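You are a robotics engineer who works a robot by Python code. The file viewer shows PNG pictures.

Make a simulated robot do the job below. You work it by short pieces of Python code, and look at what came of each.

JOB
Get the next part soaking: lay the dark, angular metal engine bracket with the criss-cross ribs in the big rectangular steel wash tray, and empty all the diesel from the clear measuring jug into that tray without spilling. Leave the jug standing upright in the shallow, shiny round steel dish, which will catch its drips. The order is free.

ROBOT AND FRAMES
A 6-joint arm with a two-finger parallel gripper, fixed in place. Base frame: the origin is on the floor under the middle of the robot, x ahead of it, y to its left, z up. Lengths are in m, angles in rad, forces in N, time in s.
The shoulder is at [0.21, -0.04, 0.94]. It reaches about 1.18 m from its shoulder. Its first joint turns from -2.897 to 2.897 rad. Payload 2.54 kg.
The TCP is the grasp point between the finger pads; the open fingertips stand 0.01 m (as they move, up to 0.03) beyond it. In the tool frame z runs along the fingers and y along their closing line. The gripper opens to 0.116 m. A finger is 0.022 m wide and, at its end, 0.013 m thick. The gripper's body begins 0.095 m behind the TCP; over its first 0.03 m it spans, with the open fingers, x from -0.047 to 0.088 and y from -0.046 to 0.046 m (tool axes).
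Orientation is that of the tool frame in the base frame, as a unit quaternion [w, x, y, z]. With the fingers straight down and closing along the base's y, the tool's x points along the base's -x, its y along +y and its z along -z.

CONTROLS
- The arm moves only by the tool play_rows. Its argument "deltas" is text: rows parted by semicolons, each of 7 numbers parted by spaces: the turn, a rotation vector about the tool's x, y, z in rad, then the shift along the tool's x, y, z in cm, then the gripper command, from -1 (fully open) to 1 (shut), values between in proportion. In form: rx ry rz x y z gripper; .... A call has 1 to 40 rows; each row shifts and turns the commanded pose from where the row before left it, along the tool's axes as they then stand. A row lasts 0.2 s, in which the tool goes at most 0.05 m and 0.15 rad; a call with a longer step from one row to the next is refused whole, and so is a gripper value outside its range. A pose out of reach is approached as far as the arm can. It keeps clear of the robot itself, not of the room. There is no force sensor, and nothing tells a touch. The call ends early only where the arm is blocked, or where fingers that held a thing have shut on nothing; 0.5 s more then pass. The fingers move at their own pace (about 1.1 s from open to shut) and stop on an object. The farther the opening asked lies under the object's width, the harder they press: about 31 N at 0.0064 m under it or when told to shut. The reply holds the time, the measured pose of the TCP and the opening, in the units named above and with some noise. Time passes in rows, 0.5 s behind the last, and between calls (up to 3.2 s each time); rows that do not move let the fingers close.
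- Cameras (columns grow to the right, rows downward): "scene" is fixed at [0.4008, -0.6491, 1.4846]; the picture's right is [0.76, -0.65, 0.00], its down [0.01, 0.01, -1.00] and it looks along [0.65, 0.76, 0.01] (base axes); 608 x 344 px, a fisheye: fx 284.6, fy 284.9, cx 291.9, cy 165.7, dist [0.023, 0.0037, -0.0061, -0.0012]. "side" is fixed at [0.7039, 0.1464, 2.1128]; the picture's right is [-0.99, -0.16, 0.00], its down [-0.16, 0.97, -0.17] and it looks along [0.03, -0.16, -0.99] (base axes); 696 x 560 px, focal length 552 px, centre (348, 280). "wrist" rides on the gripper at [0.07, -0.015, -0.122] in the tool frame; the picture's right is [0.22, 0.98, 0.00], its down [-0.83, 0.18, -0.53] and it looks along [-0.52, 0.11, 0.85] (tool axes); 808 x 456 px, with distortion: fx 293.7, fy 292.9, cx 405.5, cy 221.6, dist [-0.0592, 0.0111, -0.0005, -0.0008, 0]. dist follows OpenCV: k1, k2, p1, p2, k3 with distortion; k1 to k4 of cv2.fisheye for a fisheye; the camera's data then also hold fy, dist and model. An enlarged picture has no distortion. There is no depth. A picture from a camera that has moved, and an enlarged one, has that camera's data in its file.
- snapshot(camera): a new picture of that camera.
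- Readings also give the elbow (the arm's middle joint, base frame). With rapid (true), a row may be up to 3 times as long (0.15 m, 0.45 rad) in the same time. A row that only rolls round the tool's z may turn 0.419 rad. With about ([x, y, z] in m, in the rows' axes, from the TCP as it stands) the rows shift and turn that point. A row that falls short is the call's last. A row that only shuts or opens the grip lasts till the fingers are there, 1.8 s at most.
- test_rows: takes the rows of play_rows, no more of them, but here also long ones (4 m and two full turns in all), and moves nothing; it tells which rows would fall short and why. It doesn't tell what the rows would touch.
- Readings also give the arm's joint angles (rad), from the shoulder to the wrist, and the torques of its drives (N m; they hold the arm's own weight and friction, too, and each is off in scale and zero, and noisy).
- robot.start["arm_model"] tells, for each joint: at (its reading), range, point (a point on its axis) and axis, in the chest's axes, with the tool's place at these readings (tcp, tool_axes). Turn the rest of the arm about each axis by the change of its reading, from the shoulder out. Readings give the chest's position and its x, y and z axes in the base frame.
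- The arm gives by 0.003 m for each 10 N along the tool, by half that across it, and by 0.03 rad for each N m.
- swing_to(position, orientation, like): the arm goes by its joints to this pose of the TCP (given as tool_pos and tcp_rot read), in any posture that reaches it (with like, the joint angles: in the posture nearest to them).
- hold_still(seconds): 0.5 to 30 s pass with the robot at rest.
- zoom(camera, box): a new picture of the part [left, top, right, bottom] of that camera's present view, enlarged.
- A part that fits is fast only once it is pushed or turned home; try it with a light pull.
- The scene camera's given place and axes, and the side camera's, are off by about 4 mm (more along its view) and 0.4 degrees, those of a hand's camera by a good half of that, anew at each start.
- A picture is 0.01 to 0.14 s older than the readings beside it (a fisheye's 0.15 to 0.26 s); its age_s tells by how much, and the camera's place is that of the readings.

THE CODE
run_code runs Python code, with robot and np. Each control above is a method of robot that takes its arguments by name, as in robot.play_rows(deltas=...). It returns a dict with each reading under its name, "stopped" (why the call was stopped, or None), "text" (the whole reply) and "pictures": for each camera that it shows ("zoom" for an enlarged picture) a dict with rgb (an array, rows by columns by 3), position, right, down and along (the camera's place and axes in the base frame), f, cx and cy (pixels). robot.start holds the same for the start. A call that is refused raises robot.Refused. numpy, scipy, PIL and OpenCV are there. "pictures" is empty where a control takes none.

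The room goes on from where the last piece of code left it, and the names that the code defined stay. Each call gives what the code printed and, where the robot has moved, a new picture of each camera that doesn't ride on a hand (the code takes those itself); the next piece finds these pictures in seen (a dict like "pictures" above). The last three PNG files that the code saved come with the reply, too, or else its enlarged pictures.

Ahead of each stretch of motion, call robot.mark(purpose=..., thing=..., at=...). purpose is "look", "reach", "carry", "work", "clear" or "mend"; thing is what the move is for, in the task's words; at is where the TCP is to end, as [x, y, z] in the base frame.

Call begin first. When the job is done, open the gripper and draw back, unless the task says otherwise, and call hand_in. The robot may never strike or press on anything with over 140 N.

Request:
begin()

```text
The code runs in /workdir/runs/start0.
clock: 0.0
tool_pos: [0.4684, -0.1788, 1.302]
tcp_rot: [0.001, 0.0, 1.0, 0.001]
finger_gap: 0.1161
joint angles: [0.494, -0.351, 0.0, 1.068, 0.002, 1.569, -0.496]
joint torques: [-1.1, -2.62, 0.3, -13.35, -0.1, 0.06, -0.02]
elbow: [0.0749, 0.0325, 1.3591]
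chest position: [0.2106, -0.0007, 0.9383]
chest axes: [[1.0, 0.0, -0.0005], [0.0, 1.0, 0.0003], [0.0005, -0.0003, 1.0]]
at 0 s; pictures: scene, side
```

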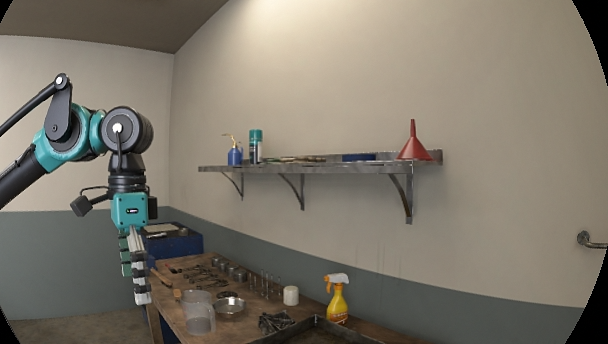

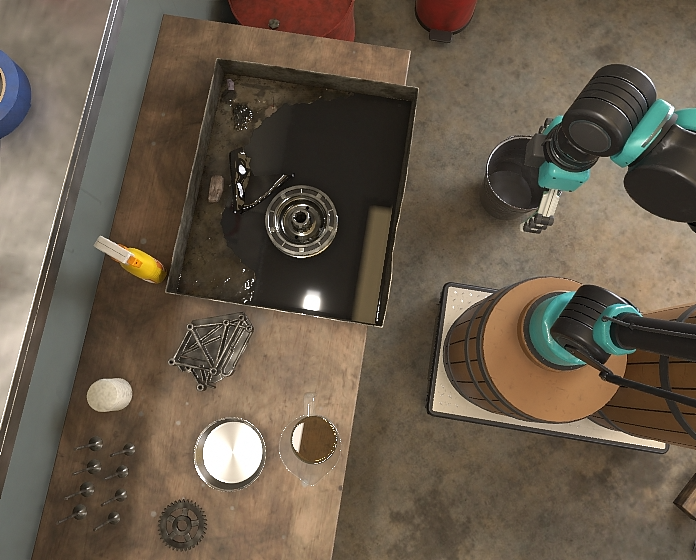

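```python
print(robot.start.keys())
for k,v in robot.start.items():
    if k!='pictures': print(k,v)
for k,p in robot.start['pictures'].items():
    print(k,{a:b for a,b in p.items() if a!='rgb'})
from PIL import Image
def save(p,name,scale=1):
    im=Image.fromarray(np.asarray(p['rgb']).astype(np.uint8))
    if scale!=1: im=im.resize((int(im.width*scale),int(im.height*scale)),Image.LANCZOS)
    im.save(name)
z1=robot.zoom(camera='side',box=[150,295,270,405])['pictures']['zoom']
z2=robot.zoom(camera='side',box=[180,375,360,515])['pictures']['zoom']
z3=robot.zoom(camera='scene',box=[165,270,325,344])['pictures']['zoom']
for n,z in (('z1',z1),('z2',z2),('z3',z3)):
    save(z,n+'.png'); print(z['rgb'].shape,{a:b for a,b in z.items() if a!='rgb'})
```

```text
dict_keys(['stopped', 'text', 'clock', 'tool_pos', 'tcp_rot', 'finger_gap', 'joint angles', 'joint torques', 'elbow', 'chest position', 'chest axes', 'pictures', 'arm_model'])
stopped None
text clock: 0.0
tool_pos: [0.4684, -0.1788, 1.302]
tcp_rot: [0.001, 0.0, 1.0, 0.001]
finger_gap: 0.1161
joint angles: [0.494, -0.351, 0.0, 1.068, 0.002, 1.569, -0.496]
joint torques: [-1.1, -2.62, 0.3, -13.35, -0.1, 0.06, -0.02]
elbow: [0.0749, 0.0325, 1.3591]
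chest position: [0.2106, -0.0007, 0.9383]
chest axes: [[1.0, 0.0, -0.0005], [0.0, 1.0, 0.0003], [0.0005, -0.0003, 1.0]]
clock 0.0
tool_pos [0.4684, -0.1788, 1.302]
tcp_rot [0.001, 0.0, 1.0, 0.001]
finger_gap 0.1161
joint angles [0.494, -0.351, 0.0, 1.068, 0.002, 1.569, -0.496]
joint torques [-1.1, -2.62, 0.3, -13.35, -0.1, 0.06, -0.02]
elbow [0.0749, 0.0325, 1.3591]
chest position [0.2106, -0.0007, 0.9383]
chest axes [[1.0, 0.0, -0.0005], [0.0, 1.0, 0.0003], [0.0005, -0.0003, 1.0]]
arm_model {'at': [0.4941, -0.35099, 0.0, 1.06797, 0.00244, 1.56835, -0.4948], 'range': [[-2.86234, 2.86234], [-0.90757, 1.46608], [0.0, 0.0], [0.48869, 2.9147], [-2.86234, 2.86234], [-2.00713, 2.00713], [-3.00197, 3.00197]], 'point': [[-0.0004, -0.0397, -0.1592], [-0.0005, -0.0397, 0.0008], [-0.041, -0.0179, 0.1262], [-0.1354, 0.0331, 0.4188], [0.169, -0.1309, 0.6092], [0.2571, -0.1784, 0.6093], [0.2573, -0.1783, 0.5443]], 'axis': [[0.0005, -0.0003, -1.0], [0.0, 0.0, 0.0], [0.0, 0.0, 0.0], [0.0, 0.0, 0.0], [0.8804, -0.4743, 0.0006], [0.4743, 0.8804, 0.0023], [0.0037, 0.0007, -1.0]], 'slides': [False, False, False, False, False, False, False], 'tcp': [0.258, -0.1782, 0.3643], 'tool_axes': [[-1.0, -0.0007, -0.0037], [-0.0007, 1.0, 0.0007], [0.0037, 0.0007, -1.0]]}
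scene {'position': array([ 0.4008, -0.6491,  1.4846]), 'right': array([ 0.7563, -0.6542,  0.    ]), 'down': array([ 0.0088,  0.0102, -0.9999]), 'along': array([0.6542, 0.7562, 0.0135]), 'f': 284.6, 'cx': 291.9, 'cy': 165.7, 'fy': 284.9, 'dist': array([ 0.023 ,  0.0037, -0.0061, -0.0012]), 'model': 'fisheye', 'age_s': 0.223}
wrist {'position': array([ 0.3978, -0.1943,  1.4237]), 'right': array([-2.152e-01,  9.765e-01, -6.000e-04]), 'down': array([0.8244, 0.182 , 0.536 ]), 'along': array([ 0.5235,  0.1149, -0.8443]), 'f': 293.7, 'cx': 405.5, 'cy': 221.6, 'fy': 292.9, 'dist': array([-0.0592,  0.0111, -0.0005, -0.0008,  0.    ]), 'model': 'radial', 'age_s': 0.086}
side {'position': array([0.7039, 0.1464, 2.1128]), 'right': array([-0.9873, -0.1589,  0.    ]), 'down': array([-0.1567,  0.9735, -0.1667]), 'along': array([ 0.0265, -0.1646, -0.986 ]), 'f': 552.0, 'cx': 348.0, 'cy': 280.0, 'age_s': 0.094}
(560, 696, 3) {'position': array([0.7039, 0.1464, 2.1128]), 'right': array([-0.9873, -0.1589,  0.    ]), 'down': array([-0.1567,  0.9735, -0.1667]), 'along': array([ 0.0265, -0.1646, -0.986 ]), 'f': 2810.3, 'cx': 1050.5, 'cy': -76.4, 'age_s': 0.094}
(560, 696, 3) {'position': array([0.7039, 0.1464, 2.1128]), 'right': array([-0.9873, -0.1589,  0.    ]), 'down': array([-0.1567,  0.9735, -0.1667]), 'along': array([ 0.0265, -0.1646, -0.986 ]), 'f': 2134.5, 'cx': 649.6, 'cy': -358.0, 'age_s': 0.094}
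(608, 608, 3) {'position': array([ 0.4008, -0.6491,  1.4846]), 'right': array([ 0.7563, -0.6542,  0.    ]), 'down': array([ 0.0088,  0.0102, -0.9999]), 'along': array([0.6542, 0.7562, 0.0135]), 'f': 890.0, 'cx': 488.9, 'cy': -210.3, 'age_s': 0.223}
at 0 s; pictures: z1.png, z2.png, z3.png
```

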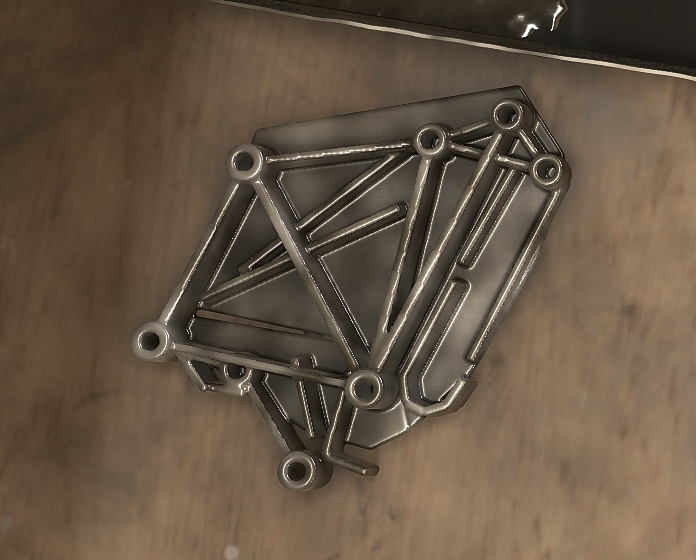

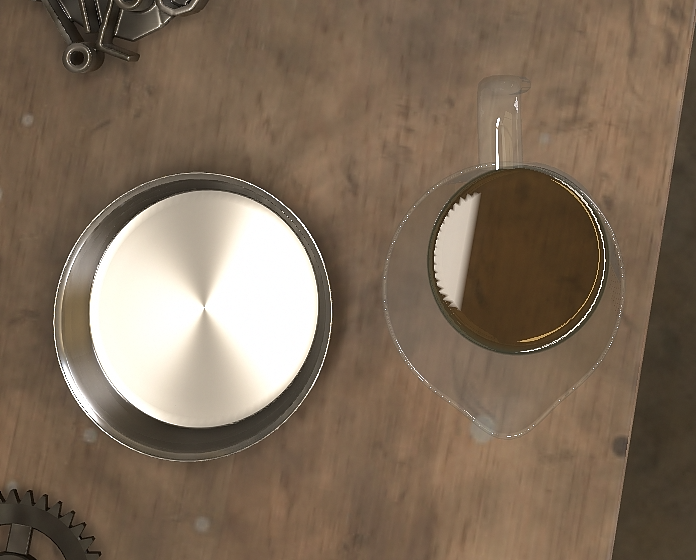

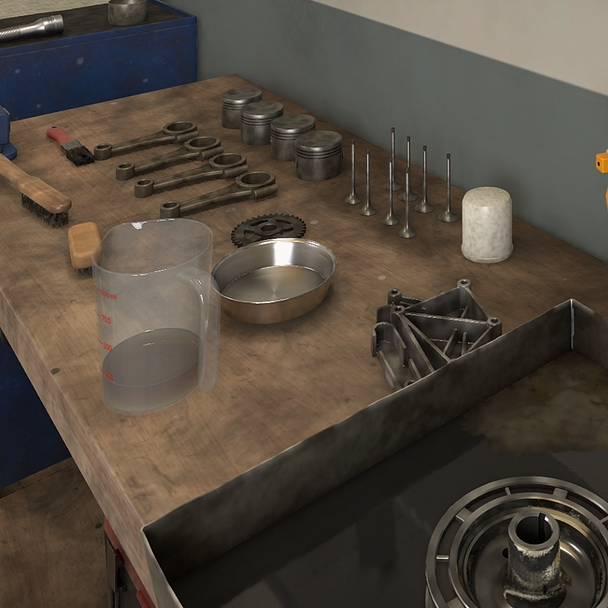

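```python
s1=robot.zoom(camera='scene',box=[175,285,225,340])['pictures']['zoom']
s2=robot.zoom(camera='scene',box=[252,300,302,344])['pictures']['zoom']
w0=robot.snapshot(camera='wrist')['pictures']['wrist']
for n,z in (('s1',s1),('s2',s2),('w0',w0)):
    save(z,n+'.png',1.5); print(z['rgb'].shape,{a:b for a,b in z.items() if a!='rgb'})
```

```text
(608, 608, 3) {'position': array([ 0.4008, -0.6491,  1.4846]), 'right': array([ 0.7563, -0.6542,  0.    ]), 'down': array([ 0.0088,  0.0102, -0.9999]), 'along': array([0.6542, 0.7562, 0.0135]), 'f': 2106.6, 'cx': 1094.0, 'cy': -950.8, 'age_s': 0.223}
(608, 608, 3) {'position': array([ 0.4008, -0.6491,  1.4846]), 'right': array([ 0.7563, -0.6542,  0.    ]), 'down': array([ 0.0088,  0.0102, -0.9999]), 'along': array([0.6542, 0.7562, 0.0135]), 'f': 2268.1, 'cx': 440.6, 'cy': -1086.5, 'age_s': 0.223}
(456, 808, 3) {'position': array([ 0.3978, -0.1943,  1.4237]), 'right': array([-2.152e-01,  9.765e-01, -6.000e-04]), 'down': array([0.8244, 0.182 , 0.536 ]), 'along': array([ 0.5235,  0.1149, -0.8443]), 'f': 293.7, 'cx': 405.5, 'cy': 221.6, 'fy': 292.9, 'dist': array([-0.0592,  0.0111, -0.0005, -0.0008,  0.    ]), 'model': 'radial', 'age_s': 0.086}
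at 0 s; pictures: s1.png, s2.png, w0.png
```

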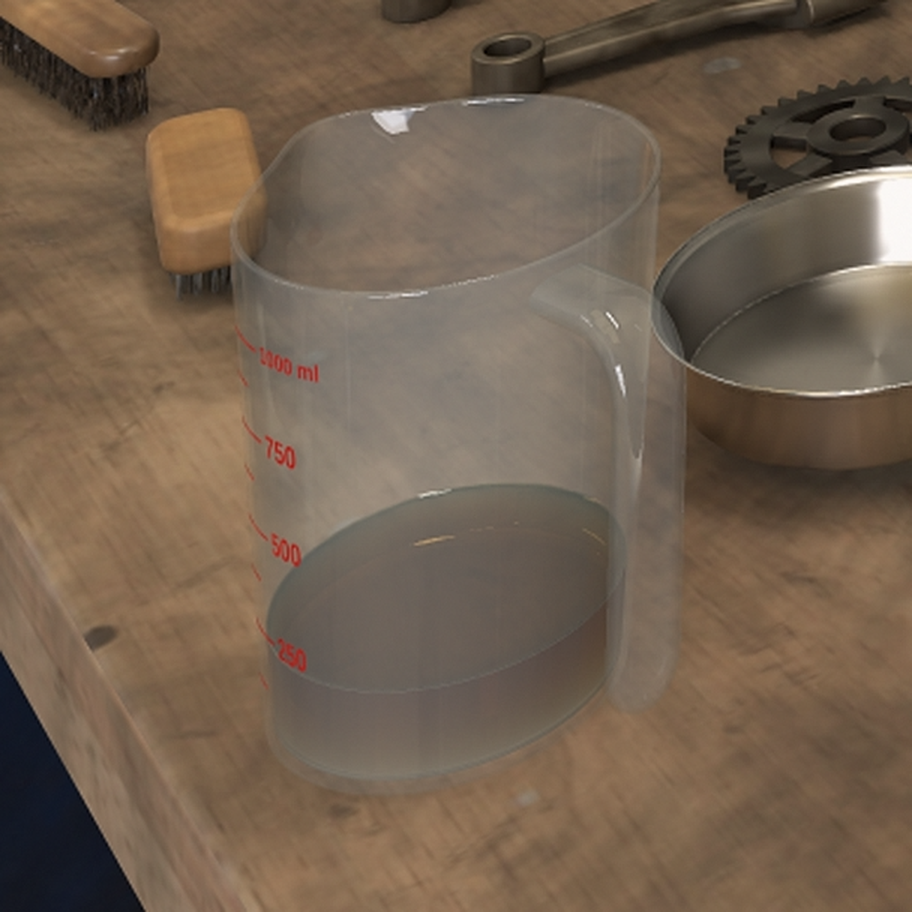

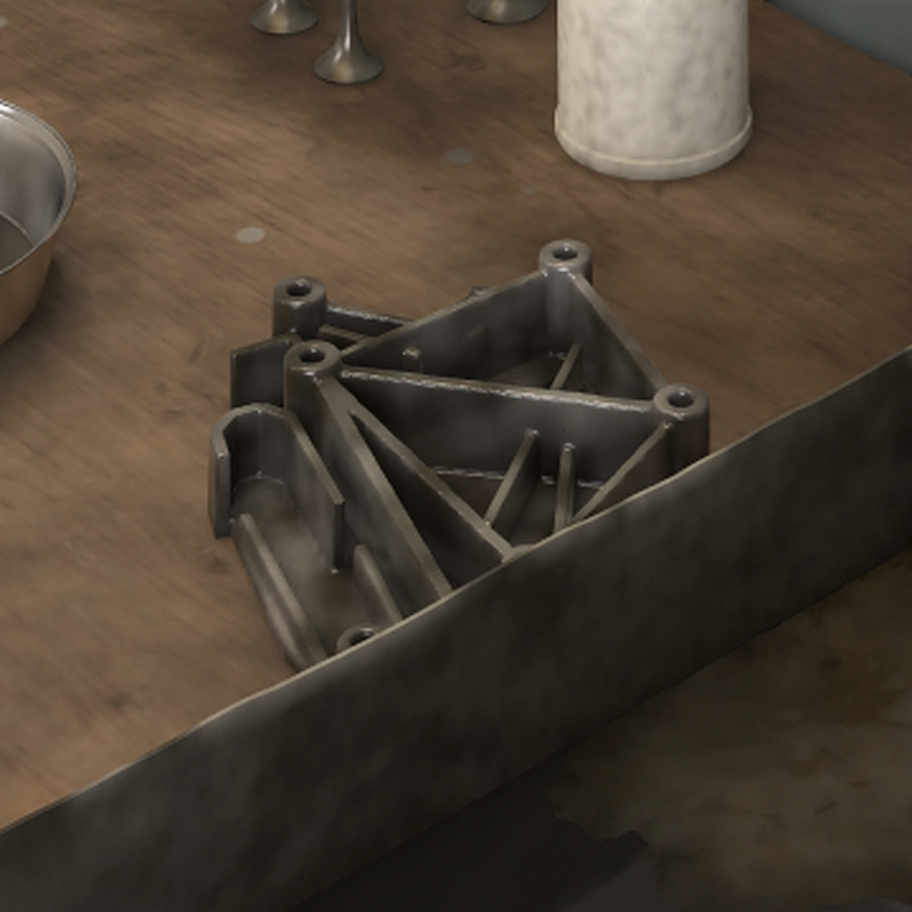

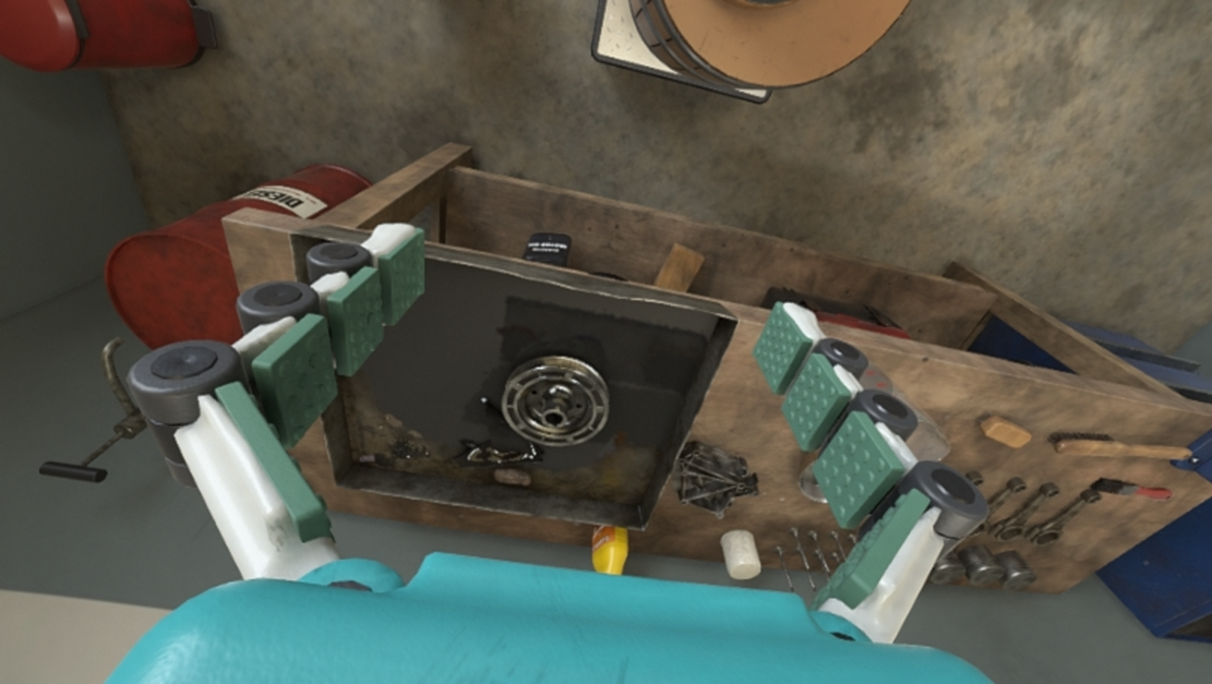

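```python
import cv2
from scipy.spatial.transform import Rotation as Rot
np.set_printoptions(precision=4,suppress=True)
def Kof(p): return np.array([[p['f'],0,p['cx']],[0,p.get('fy',p['f']),p['cy']],[0,0,1.]])
def Rof(p):
    R=np.array([p['right'],p['down'],p['along']],float).T
    U,S,Vt=np.linalg.svd(R); return U@Vt
def ray(p,u,v):
    K=Kof(p)
    pt=np.array([[[u,v]]],float)
    if p.get('model')=='fisheye': x,y=cv2.fisheye.undistortPoints(pt,K,np.array(p['dist'],float))[0,0]
    elif p.get('model')=='radial': x,y=cv2.undistortPointsIter(pt,K,np.array(p['dist'],float),None,None,(3,100,1e-9))[0,0]
    else: x,y=(u-p['cx'])/p['f'],(v-p['cy'])/p['f']
    d=Rof(p)@np.array([x,y,1.]); return np.array(p['position'],float),d/np.linalg.norm(d)
def proj(p,P):
    P=np.atleast_2d(np.array(P,float)); c=(P-np.array(p['position']))@Rof(p); K=Kof(p)
    if p.get('model')=='fisheye': return cv2.fisheye.projectPoints(c[None],np.zeros(3),np.zeros(3),K,np.array(p['dist'],float))[0][0]
    if p.get('model')=='radial': return cv2.projectPoints(c,np.zeros(3),np.zeros(3),K,np.array(p['dist'],float))[0][:,0]
    return np.c_[c[:,0]/c[:,2]*p['f']+p['cx'],c[:,1]/c[:,2]*p['f']+p['cy']]
def tri(*obs):
    A=np.zeros((3,3));b=np.zeros(3);rs=[ray(*o) for o in obs]
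    for o,d in rs:
        M=np.eye(3)-np.outer(d,d);A+=M;b+=M@o
    X=np.linalg.solve(A,b)
    return X,[round(float(np.linalg.norm(np.cross(X-o,d))),4) for o,d in rs]
def onz(p,u,v,z):
    o,d=ray(p,u,v); return o+d*(z-o[2])/d[2]
for n,a,b in [('B1',(297,469),(299,289)),('B2',(365,388),(313,354)),('B3',(151,340),(565,252)),('B4',(244,161),(680,398)),('B6?',(548,171),(361,636))]:
    print(n,tri((z1,*a),(s2,b[0]/1.5,b[1]/1.5)))
print('spot',tri((z1,232,552),(s2,250/1.5,235/1.5)))
print('spot2',tri((z2,620,446),(s1,101/1.5,636/1.5)))
print('dish c',tri((z2,204,308),(s1,877/1.5,360/1.5)))
side=robot.start['pictures']['side']
print('tray corner',tri((side,383,326),(z3,143,527)),tri((side,166,292),(z3,572,299)))
t1=robot.zoom(camera='side',box=[150,40,440,340])['pictures']['zoom']
t2=robot.zoom(camera='scene',box=[200,290,440,344])['pictures']['zoom']
t3=robot.zoom(camera='wrist',box=[180,130,510,370])['pictures']['zoom']
save(t1,'t1.png',1.5);save(t2,'t2.png',1.5);save(t3,'t3.png',1.5)
```

```text
B1 (array([1.0119, 0.2265, 0.9048]), [0.0015, 0.0015])
B2 (array([0.9898, 0.1884, 0.9091]), [0.0009, 0.0009])
B3 (array([1.083 , 0.1835, 0.9088]), [0.0014, 0.0014])
B4 (array([1.0603, 0.1028, 0.9071]), [0.0013, 0.0013])
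B6? (array([0.9326, 0.0855, 0.9005]), [0.0006, 0.0006])
spot (array([1.0277, 0.2672, 0.9013]), [0.0071, 0.0071])
spot2 (array([0.681 , 0.3884, 0.8715]), [0.0007, 0.0007])
dish c (array([0.9199, 0.3508, 0.8848]), [0.0014, 0.0014])
tray corner (array([0.647 , 0.0361, 0.9369]), [0.0009, 0.0009]) (array([1.1177, 0.0386, 0.9364]), [0.0007, 0.0007])
at 0 s; pictures: t1.png, t2.png, t3.png
```

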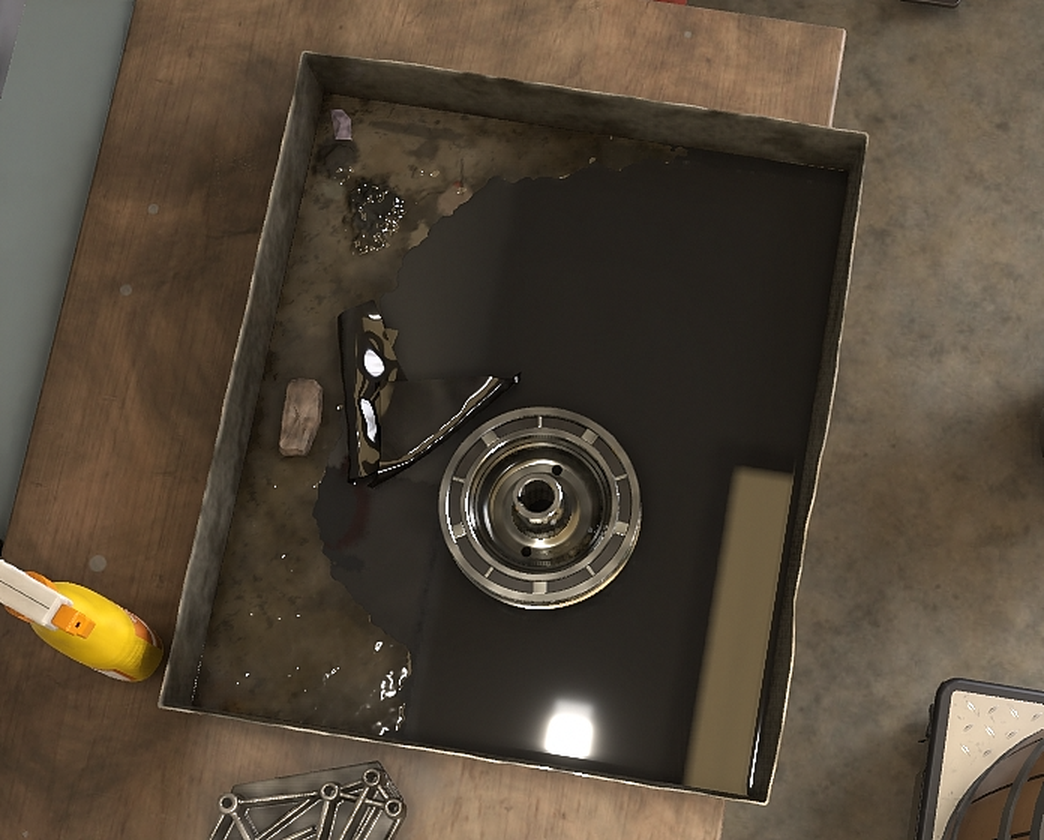

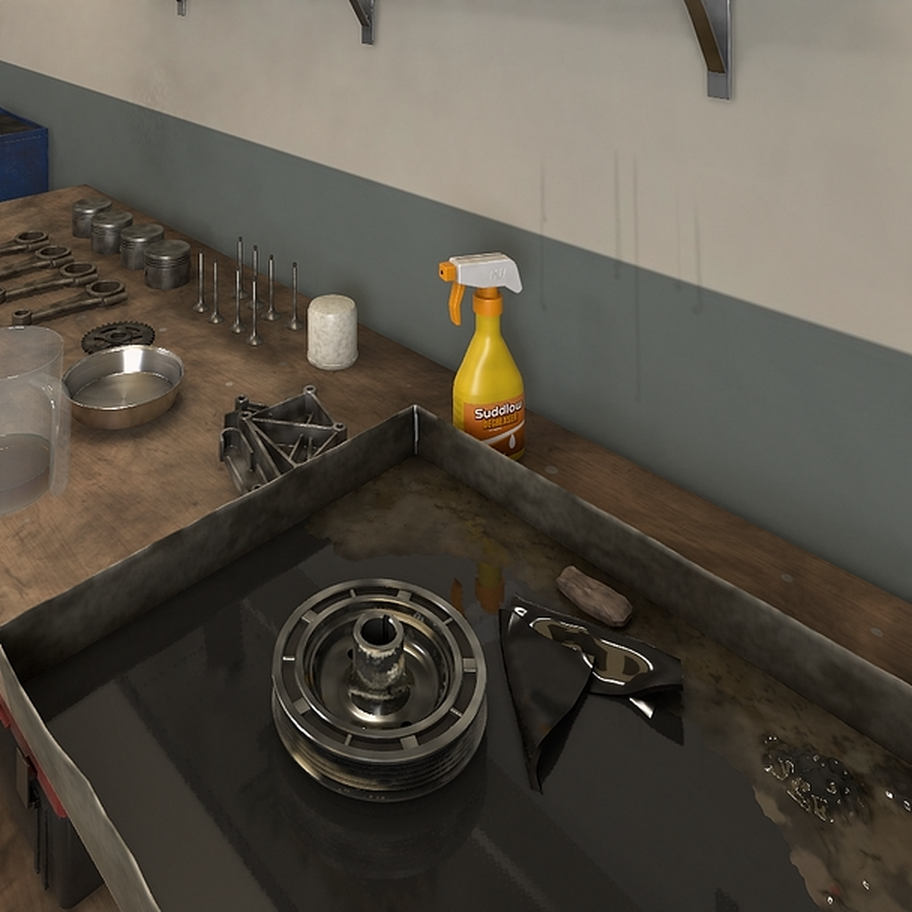

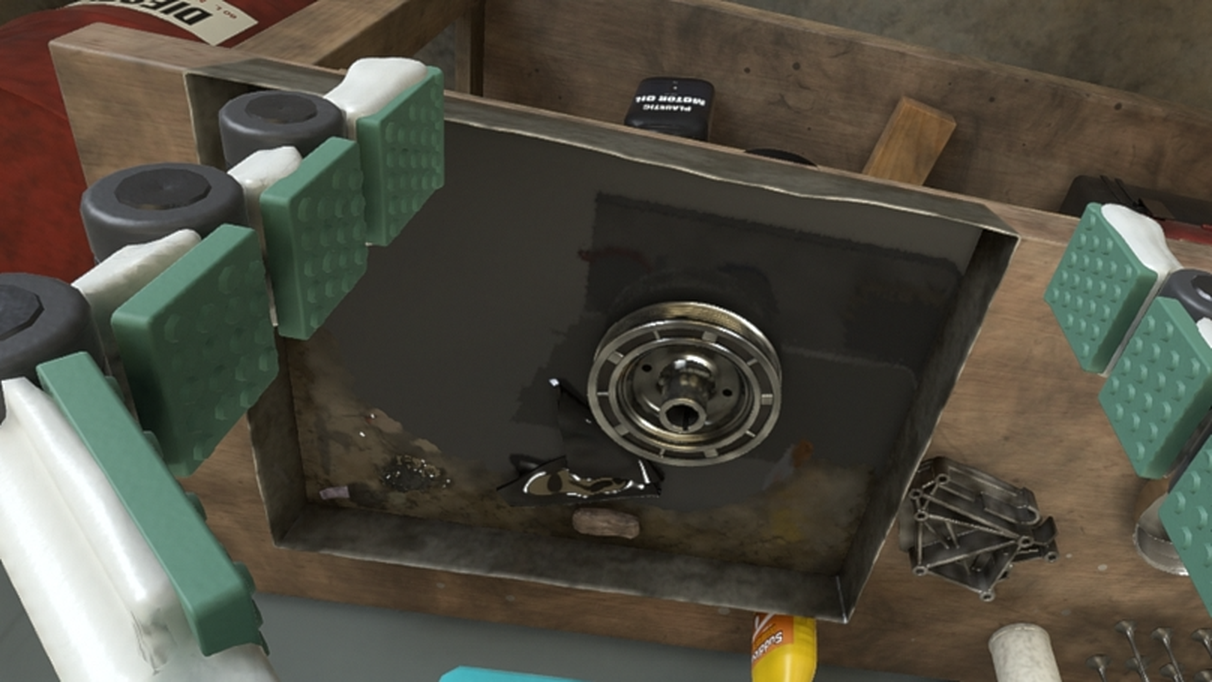

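```python
def S(p,u,v,s=1.5): return (p,(u+.5)/s-.5,(v+.5)/s-.5)
for a,b in [((153,209),(877,632)),((126,290),(787,578)),((97,563),(551,470))]:
    print('spot',tri(S(t1,*a),S(t2,*b)))
print('pulley top',tri(S(t1,538,494),S(t2,378,631),S(t3,683,415)))
print('corner far +y',tri(S(t1,160,707),S(t2,415,405),S(t3,846,621)))
print('corner near +y',tri(S(t1,767,803),(z3,143,527),S(t3,1018,236)))
print('corner far -y',tri(S(t1,303,52),S(t3,275,545)))
print('corner near -y',tri(S(t1,868,134),S(t3,187,73)))
print('table corner',tri(S(t1,845,30),S(t3,50,42)))
print('floor far -y',tri(S(t1,326,94),S(t3,306,505)))
print('floor far +y',tri(S(t2,416,455),S(t3,838,577)))
print('rag tip',tri(S(t1,520,376),S(t2,541,793)))
j1=robot.zoom(camera='side',box=[260,385,360,495])['pictures']['zoom']
j2=robot.zoom(camera='wrist',box=[440,280,530,360])['pictures']['zoom']
g1=robot.zoom(camera='scene',box=[60,150,200,320])['pictures']['zoom']
save(j1,'j1.png',1.5);save(j2,'j2.png',1.5);save(g1,'g1.png',1.5)
```

```text
spot (array([ 1.236 , -0.3845,  0.8803]), [0.0001, 0.0001])
spot (array([ 1.2428, -0.3093,  0.8798]), [0.0002, 0.0002])
spot (array([ 1.2146, -0.0737,  0.8781]), [0.0014, 0.0014])
pulley top (array([ 0.8582, -0.1718,  0.9481]), [0.0018, 0.0025, 0.0037])
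corner far +y (array([1.1181, 0.0371, 0.9339]), [0.0024, 0.0041, 0.0056])
corner near +y (array([0.6473, 0.0362, 0.9342]), [0.0017, 0.0021, 0.003])
corner far -y (array([ 1.122 , -0.5241,  0.9279]), [0.0031, 0.0031])
corner near -y (array([ 0.6462, -0.5219,  0.9339]), [0.0025, 0.0025])
table corner (array([ 0.6759, -0.6535,  0.8699]), [0.0036, 0.0036])
floor far -y (array([ 1.1087, -0.5122,  0.8888]), [0.0043, 0.0043])
floor far +y (array([1.0974, 0.0205, 0.8966]), [0.0006, 0.0006])
rag tip (array([ 0.9006, -0.2849,  0.8884]), [0.0008, 0.0008])
at 0 s; pictures: j1.png, j2.png, g1.png
```

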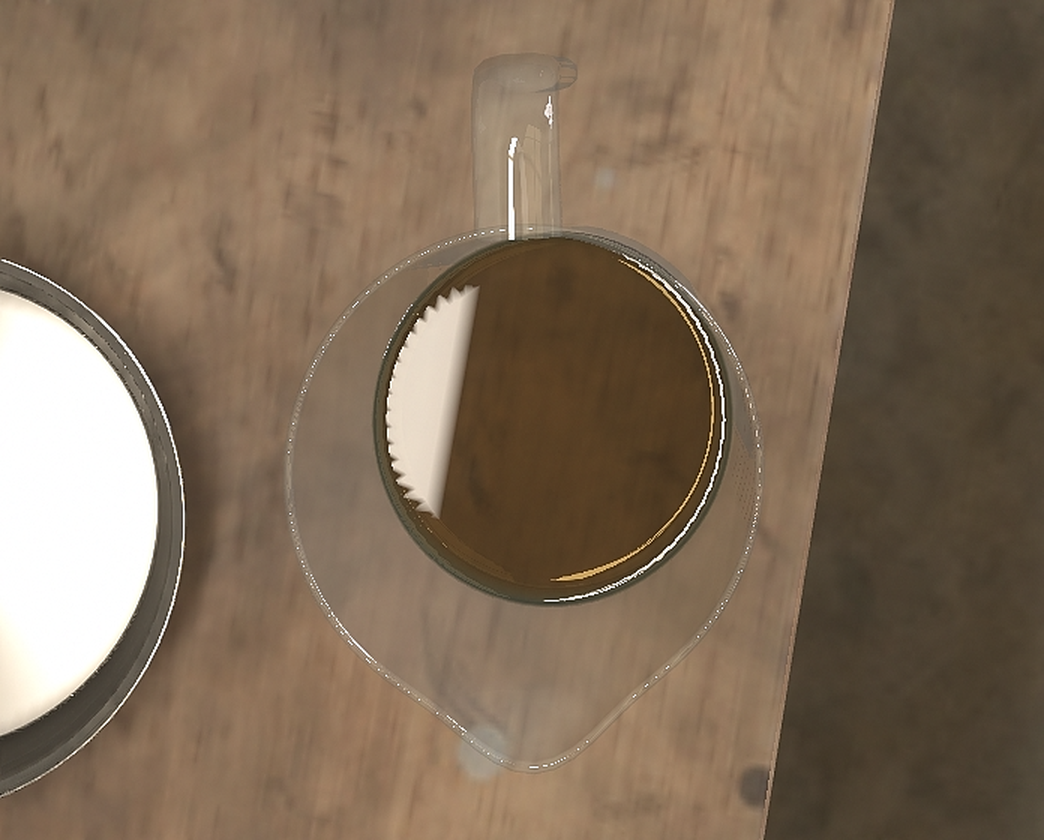

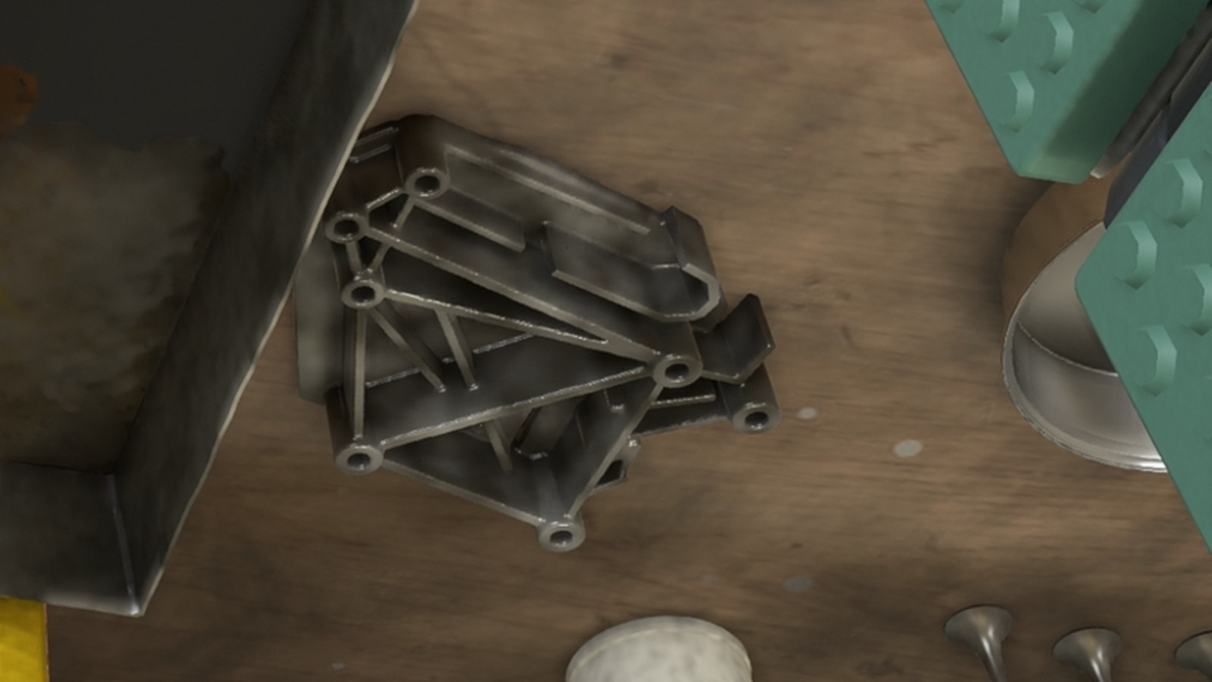

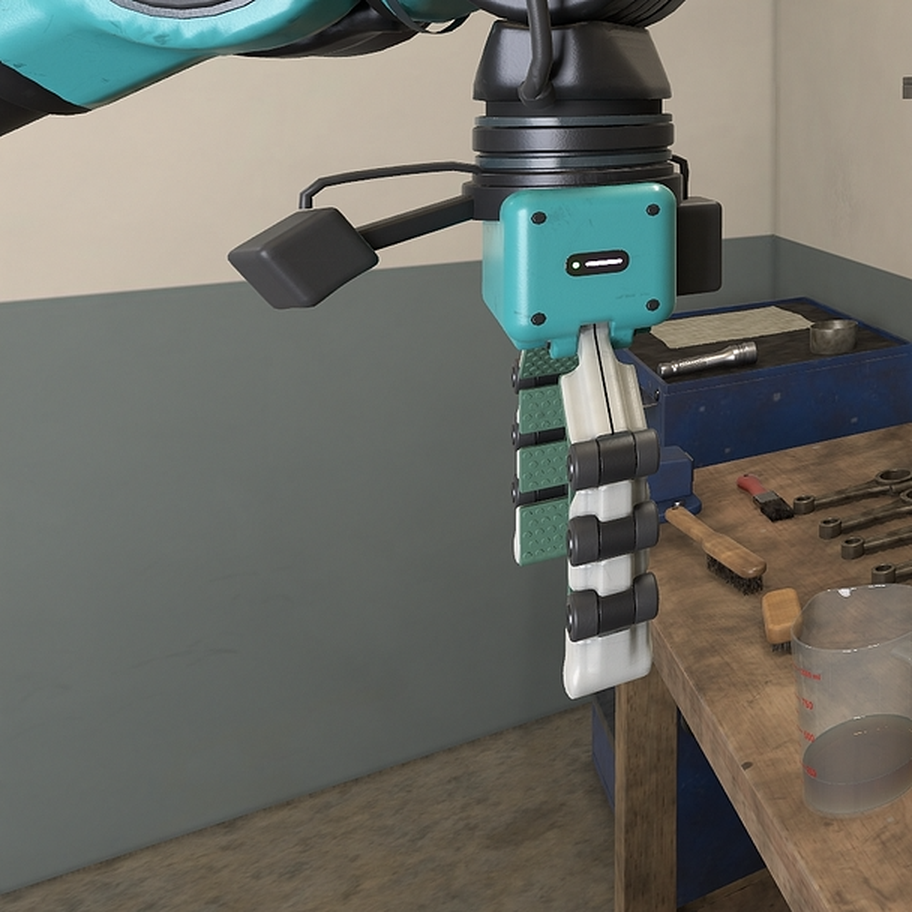

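```python
for n,o in [('z1',(z1,232,552)),('z1b',(z1,0,525)),('w1',S(j2,807,413)),('w2',S(j2,907,448)),('w3',S(j2,798,583)),('w4',S(j2,338,666)),('s1',S(s2,250,235)),('s2',S(s2,458,157)),('s3',S(s1,527,797)),('j',S(j1,604,179)),('s4',S(s1,720,66)),('z2',(z2,201,524)),('z2',(z2,90,436)),('z2',(z2,480,428))]:
    print(n,onz(*o,0.872))
b1=robot.zoom(camera='side',box=[160,305,262,397])['pictures']['zoom']
b2=robot.zoom(camera='scene',box=[255,305,299,340])['pictures']['zoom']
b3=robot.zoom(camera='wrist',box=[446,290,512,350])['pictures']['zoom']
def saveg(p,name,scale=1.5,g=0.6):
    a=(np.asarray(p['rgb'])/255.)**g*255
    save({'rgb':a},name,scale)
saveg(b1,'b1.png',2);saveg(b2,'b2.png',2);saveg(b3,'b3.png',2)
```

```text
z1 [1.0422 0.2669 0.872 ]
z1b [1.1436 0.2717 0.872 ]
w1 [1.0416 0.2626 0.872 ]
w2 [1.0521 0.3056 0.872 ]
w3 [1.1355 0.2995 0.872 ]
w4 [1.2242 0.1457 0.872 ]
s1 [1.0513 0.3146 0.872 ]
s2 [1.1356 0.3097 0.872 ]
s3 [0.7504 0.2336 0.872 ]
j [0.751  0.2308 0.872 ]
s4 [0.9857 0.6222 0.872 ]
z2 [0.903  0.4652 0.872 ]
z2 [0.9727 0.4296 0.872 ]
z2 [0.7599 0.391  0.872 ]
at 0 s; pictures: b1.png, b2.png, b3.png
```

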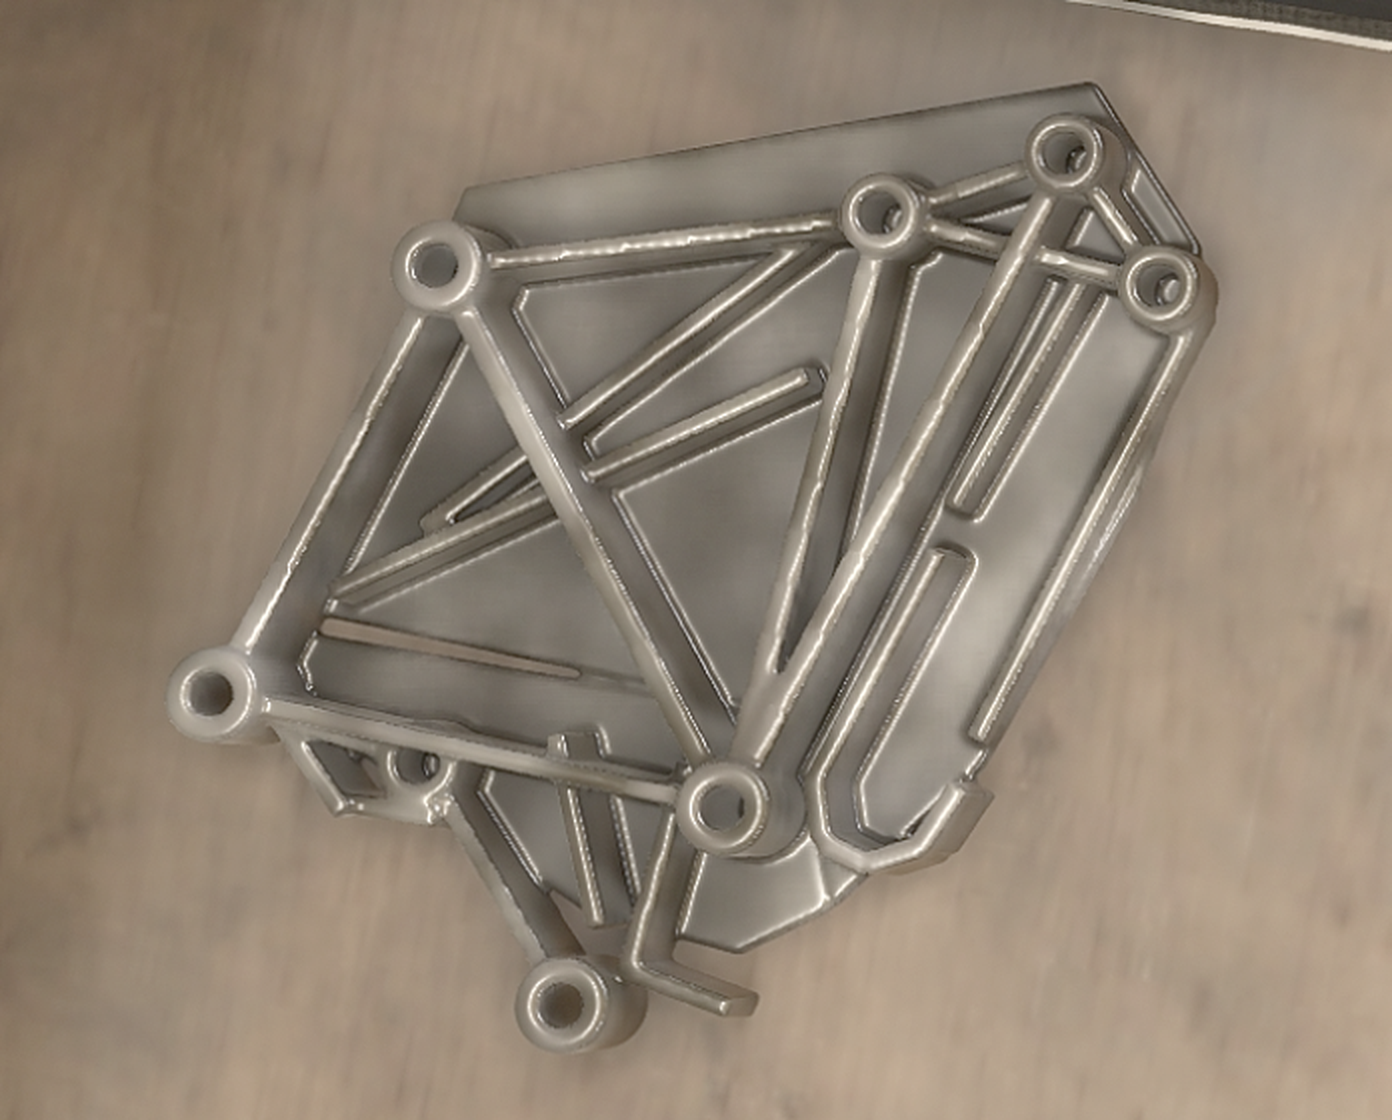

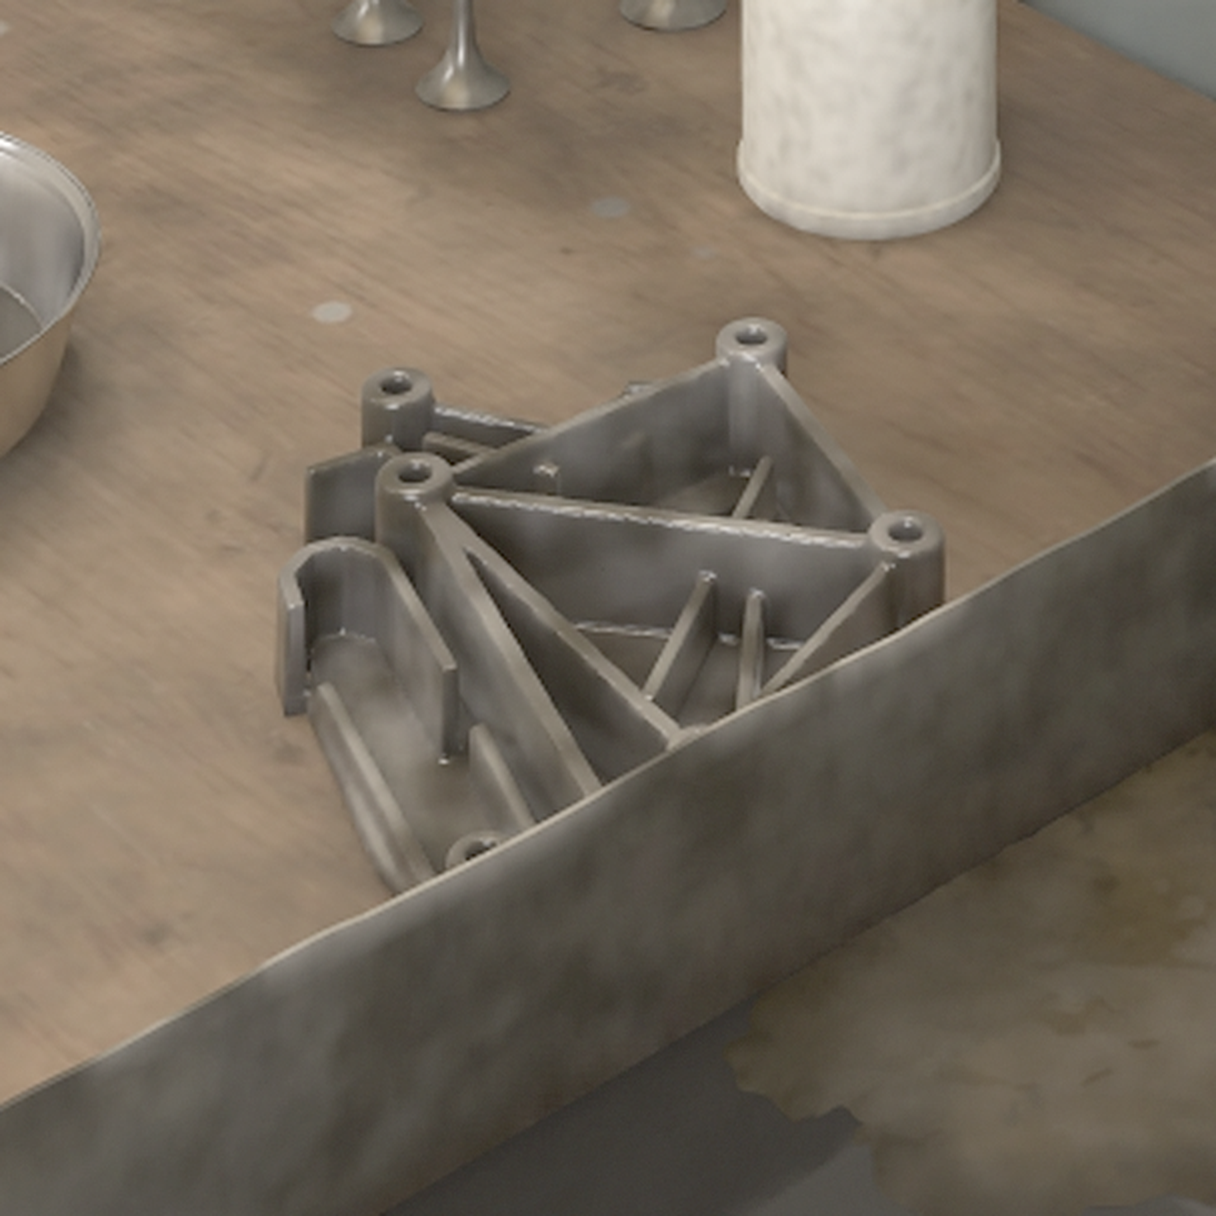

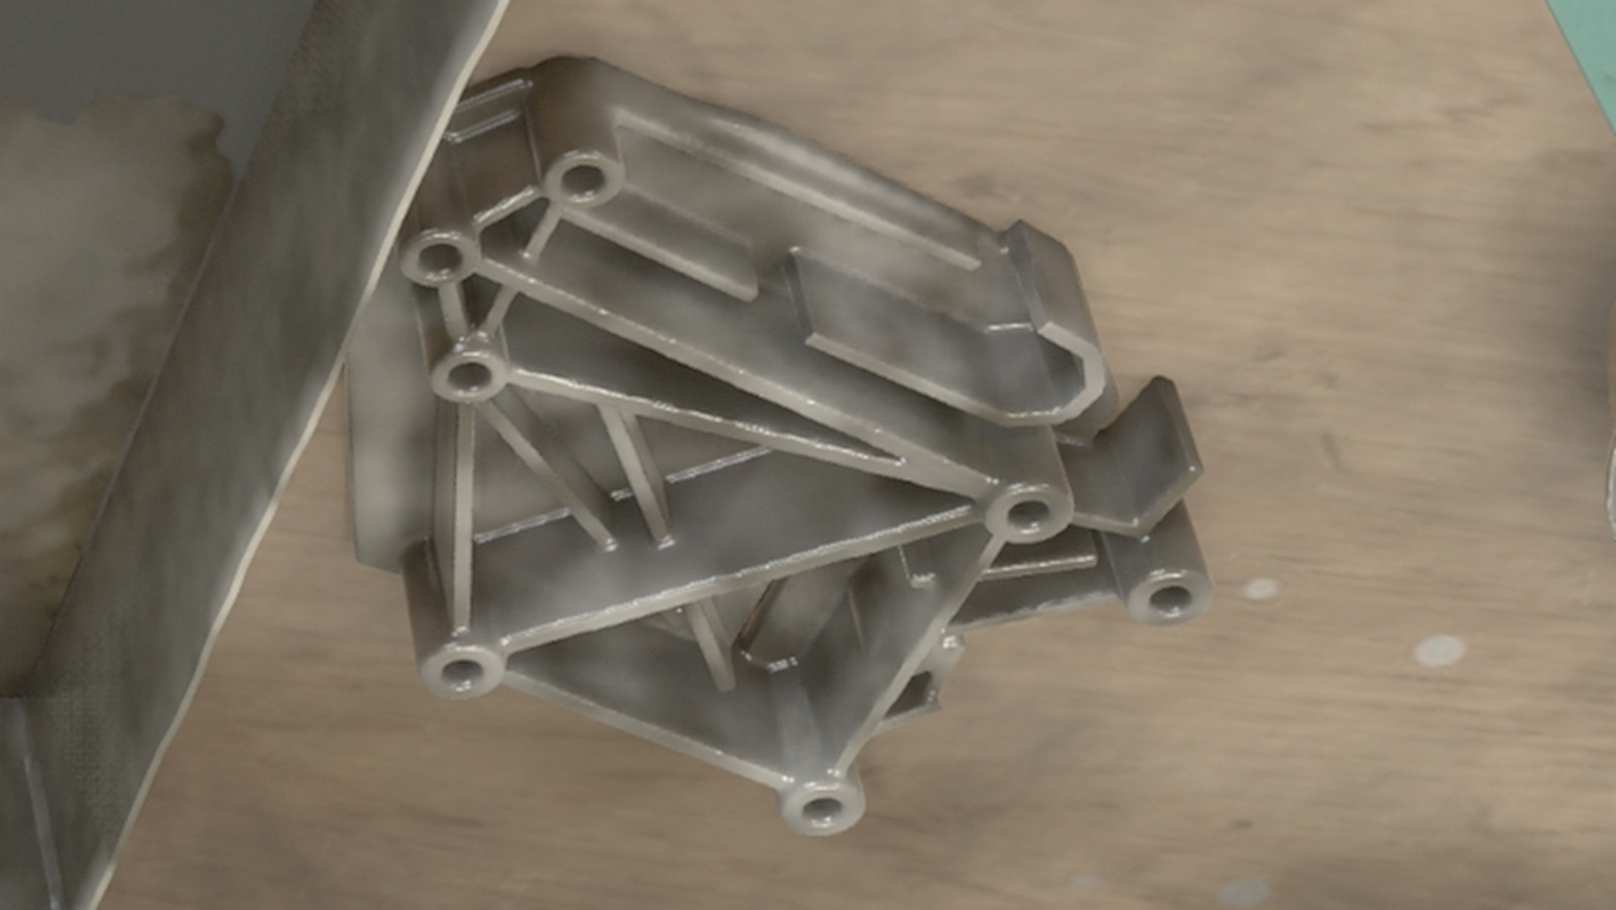

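```python
from scipy.optimize import least_squares
def camname(p):
    pos=np.array(p['position'])
    if np.allclose(pos,[0.4008,-0.6491,1.4846],atol=1e-3): return 0
    if np.allclose(pos,[0.7039,0.1464,2.1128],atol=1e-3): return 1
    return 2
CORR=np.zeros((3,6))
def C(p,corr=None):
    if p.get('corrected'): return p
    c=(CORR if corr is None else corr)[camname(p)]
    R=Rof(p); q=dict(p); q['position']=np.array(p['position'])+R@c[:3]; R2=R@Rot.from_rotvec(c[3:]).as_matrix()
    q['right'],q['down'],q['along']=R2.T; q['corrected']=True; return q
def T(*obs): return tri(*[(C(o[0]),o[1],o[2]) for o in obs])
def Z(o,z): return onz(C(o[0]),o[1],o[2],z)
PT={
'B1':[S(b1,561,1004,2),S(b2,396,386,2),S(b3,1170,599,2)],
'B2':[S(b1,722,806,2),S(b2,416,471,2),S(b3,1027,514,2)],
'B3':[S(b1,211,694,2),S(b2,752,336,2),S(b3,821,810,2)],
'B4':[S(b1,436,265,2),S(b2,906,530,2),S(b3,461,672,2)],
'B5':[S(b1,882,214,2),S(b3,469,375,2)],
'B7':[S(b1,1064,155,2),S(b3,438,258,2)],
'B6':[S(b1,1158,287,2),S(b3,583,180,2)],
'pul':[S(t1,538,494),S(t2,378,631),S(t3,683,415)],
'c1':[S(t1,160,707),S(t2,415,405),S(t3,846,621)],
'c2':[S(t1,767,803),(z3,143,527),S(t3,1018,236)],
'c3':[S(t1,303,52),S(t3,275,545)],
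'c4':[S(t1,868,134),S(t3,187,73)],
'Tc':[S(t1,843,30),S(t3,51,43)],
'T1':[S(t1,153,209),S(t2,877,632)],
'T2':[S(t1,126,290),S(t2,787,578)],
'T3':[S(t1,97,563),S(t2,551,470),S(t3,697,611)],
'T4':[(z1,232,552),S(b3,1260,588,2)],
'T5':[S(b2,332,312,2),S(b3,1440,651,2)],
'T6':[S(b2,610,208,2),S(b3,1244,892,2)],
'T7':[S(s1,527,797),S(j1,604,179)],
'T8':[(z2,620,446),S(s1,101,636)],
}
def BA(PT):
    names=list(PT); X0=np.array([tri(*PT[n])[0] for n in names])
    pre={n:[(camname(o[0]),np.array(o[0]['position']),Rof(o[0]),Rof(o[0]).T@ray(*o)[1]) for o in PT[n]] for n in names}
    sig=np.array([[.003,.003,.005,.005,.005,.005]]*2+[[.0018,.0018,.003,.003,.003,.003]])
    def res(x):
        c=x[:18].reshape(3,6); zt=x[18]; X=x[19:].reshape(-1,3); r=list((c/sig).ravel())
        dR=[Rot.from_rotvec(ci[3:]).as_matrix() for ci in c]
        for n,P in zip(names,X):
            for k,pos,R,dc in pre[n]:
                v=dR[k].T@(R.T@(P-pos)-c[k,:3]); v/=np.linalg.norm(v)
                r+=list((v-dc)/(0.0006 if k<2 else 0.0012))
            if n[0]=='T': r.append((P[2]-zt)/0.0005)
        return np.array(r)
    s=least_squares(res,np.r_[np.zeros(18),0.87,X0.ravel()],loss='soft_l1',x_scale=0.003)
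    cov=np.linalg.inv(s.jac.T@s.jac); sd=np.sqrt(np.diag(cov))
    print('cost',s.cost,'table z',s.x[18],sd[18]); print(s.x[:18].reshape(3,6))
    return s.x[:18].reshape(3,6),s.x[18],dict(zip(names,s.x[19:].reshape(-1,3))),dict(zip(names,sd[19:].reshape(-1,3)))
CORR,ZT,X,SD=BA(PT)
for n in X: print(n,X[n],SD[n],T(*PT[n])[1])
print('low rib end',T(S(b1,588,472,2),S(b2,707,577,2),S(b3,662,541,2)))
print('low rib2 end',T(S(b1,565,421,2),S(b2,756,595,2),S(b3,609,544,2)))
print('U end',T(S(b1,936,552,2),S(b2,450,665,2),S(b3,810,339,2)))
```

```text
cost 32.990425429675284 table z 0.8749125031542445 0.005155406324295341
[[-0.0002  0.     -0.0082  0.0013  0.0065  0.0041]
 [ 0.0006  0.0001  0.0013  0.0033  0.0016  0.0003]
 [ 0.0003  0.0007  0.0006 -0.0011  0.001  -0.0021]]
B1 [1.0111 0.222  0.9045] [0.0046 0.0037 0.0051] [0.0003, 0.0004, 0.0004]
B2 [0.9891 0.1834 0.9091] [0.0044 0.0035 0.005 ] [0.0001, 0.0001, 0.0002]
B3 [1.0827 0.1786 0.9077] [0.005  0.0036 0.0052] [0.0001, 0.0001, 0.0001]
B4 [1.0596 0.0978 0.906 ] [0.0048 0.0032 0.0051] [0.0001, 0.0001, 0.0001]
B5 [0.9835 0.0757 0.9015] [0.0044 0.0031 0.0052] [0.0001, 0.0001]
B7 [0.9528 0.06   0.9034] [0.0042 0.003  0.0051] [0.0003, 0.0003]
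B6 [0.9323 0.0806 0.8995] [0.0041 0.003  0.0051] [0.0002, 0.0002]
pul [ 0.8575 -0.1742  0.9473] [0.0034 0.0025 0.0045] [0.001, 0.0003, 0.001]
c1 [1.1174 0.0344 0.9341] [0.0051 0.0031 0.0049] [0.0003, 0.0007, 0.0009]
c2 [0.6462 0.0334 0.9361] [0.0027 0.0027 0.0045] [0.0008, 0.0006, 0.0003]
c3 [ 1.1177 -0.5219  0.9343] [0.0051 0.0041 0.0054] [0.0, 0.0]
c4 [ 0.645  -0.5195  0.9411] [0.0029 0.0038 0.0053] [0.0003, 0.0003]
Tc [ 0.6766 -0.6519  0.8749] [0.0031 0.0044 0.0052] [0.0004, 0.0004]
T1 [ 1.2366 -0.3918  0.8749] [0.0059 0.0036 0.0052] [0.0003, 0.0003]
T2 [ 1.2432 -0.3162  0.8749] [0.0059 0.0034 0.0052] [0.0002, 0.0002]
T3 [ 1.2144 -0.0799  0.8749] [0.0058 0.0031 0.0052] [0.0119, 0.0081, 0.0186]
T4 [1.0392 0.2619 0.875 ] [0.0049 0.004  0.0052] [0.0002, 0.0002]
T5 [1.0499 0.3055 0.8749] [0.0052 0.0045 0.0052] [0.0001, 0.0001]
T6 [1.1338 0.2995 0.8749] [0.0057 0.0045 0.0052] [0.0001, 0.0001]
T7 [0.7489 0.2262 0.875 ] [0.0033 0.0036 0.0051] [0.0003, 0.0003]
T8 [0.68   0.3826 0.8749] [0.0033 0.0045 0.0052] [0.0001, 0.0001]
low rib end (array([1.0286, 0.1294, 0.8941]), [0.0003, 0.0004, 0.0004])
low rib2 end (array([1.0354, 0.1213, 0.8911]), [0.0004, 0.0007, 0.0007])
U end (array([0.9626, 0.1336, 0.8996]), [0.0001, 0.0002, 0.0003])
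at 0 s; pictures: none, as the robot has not moved
```

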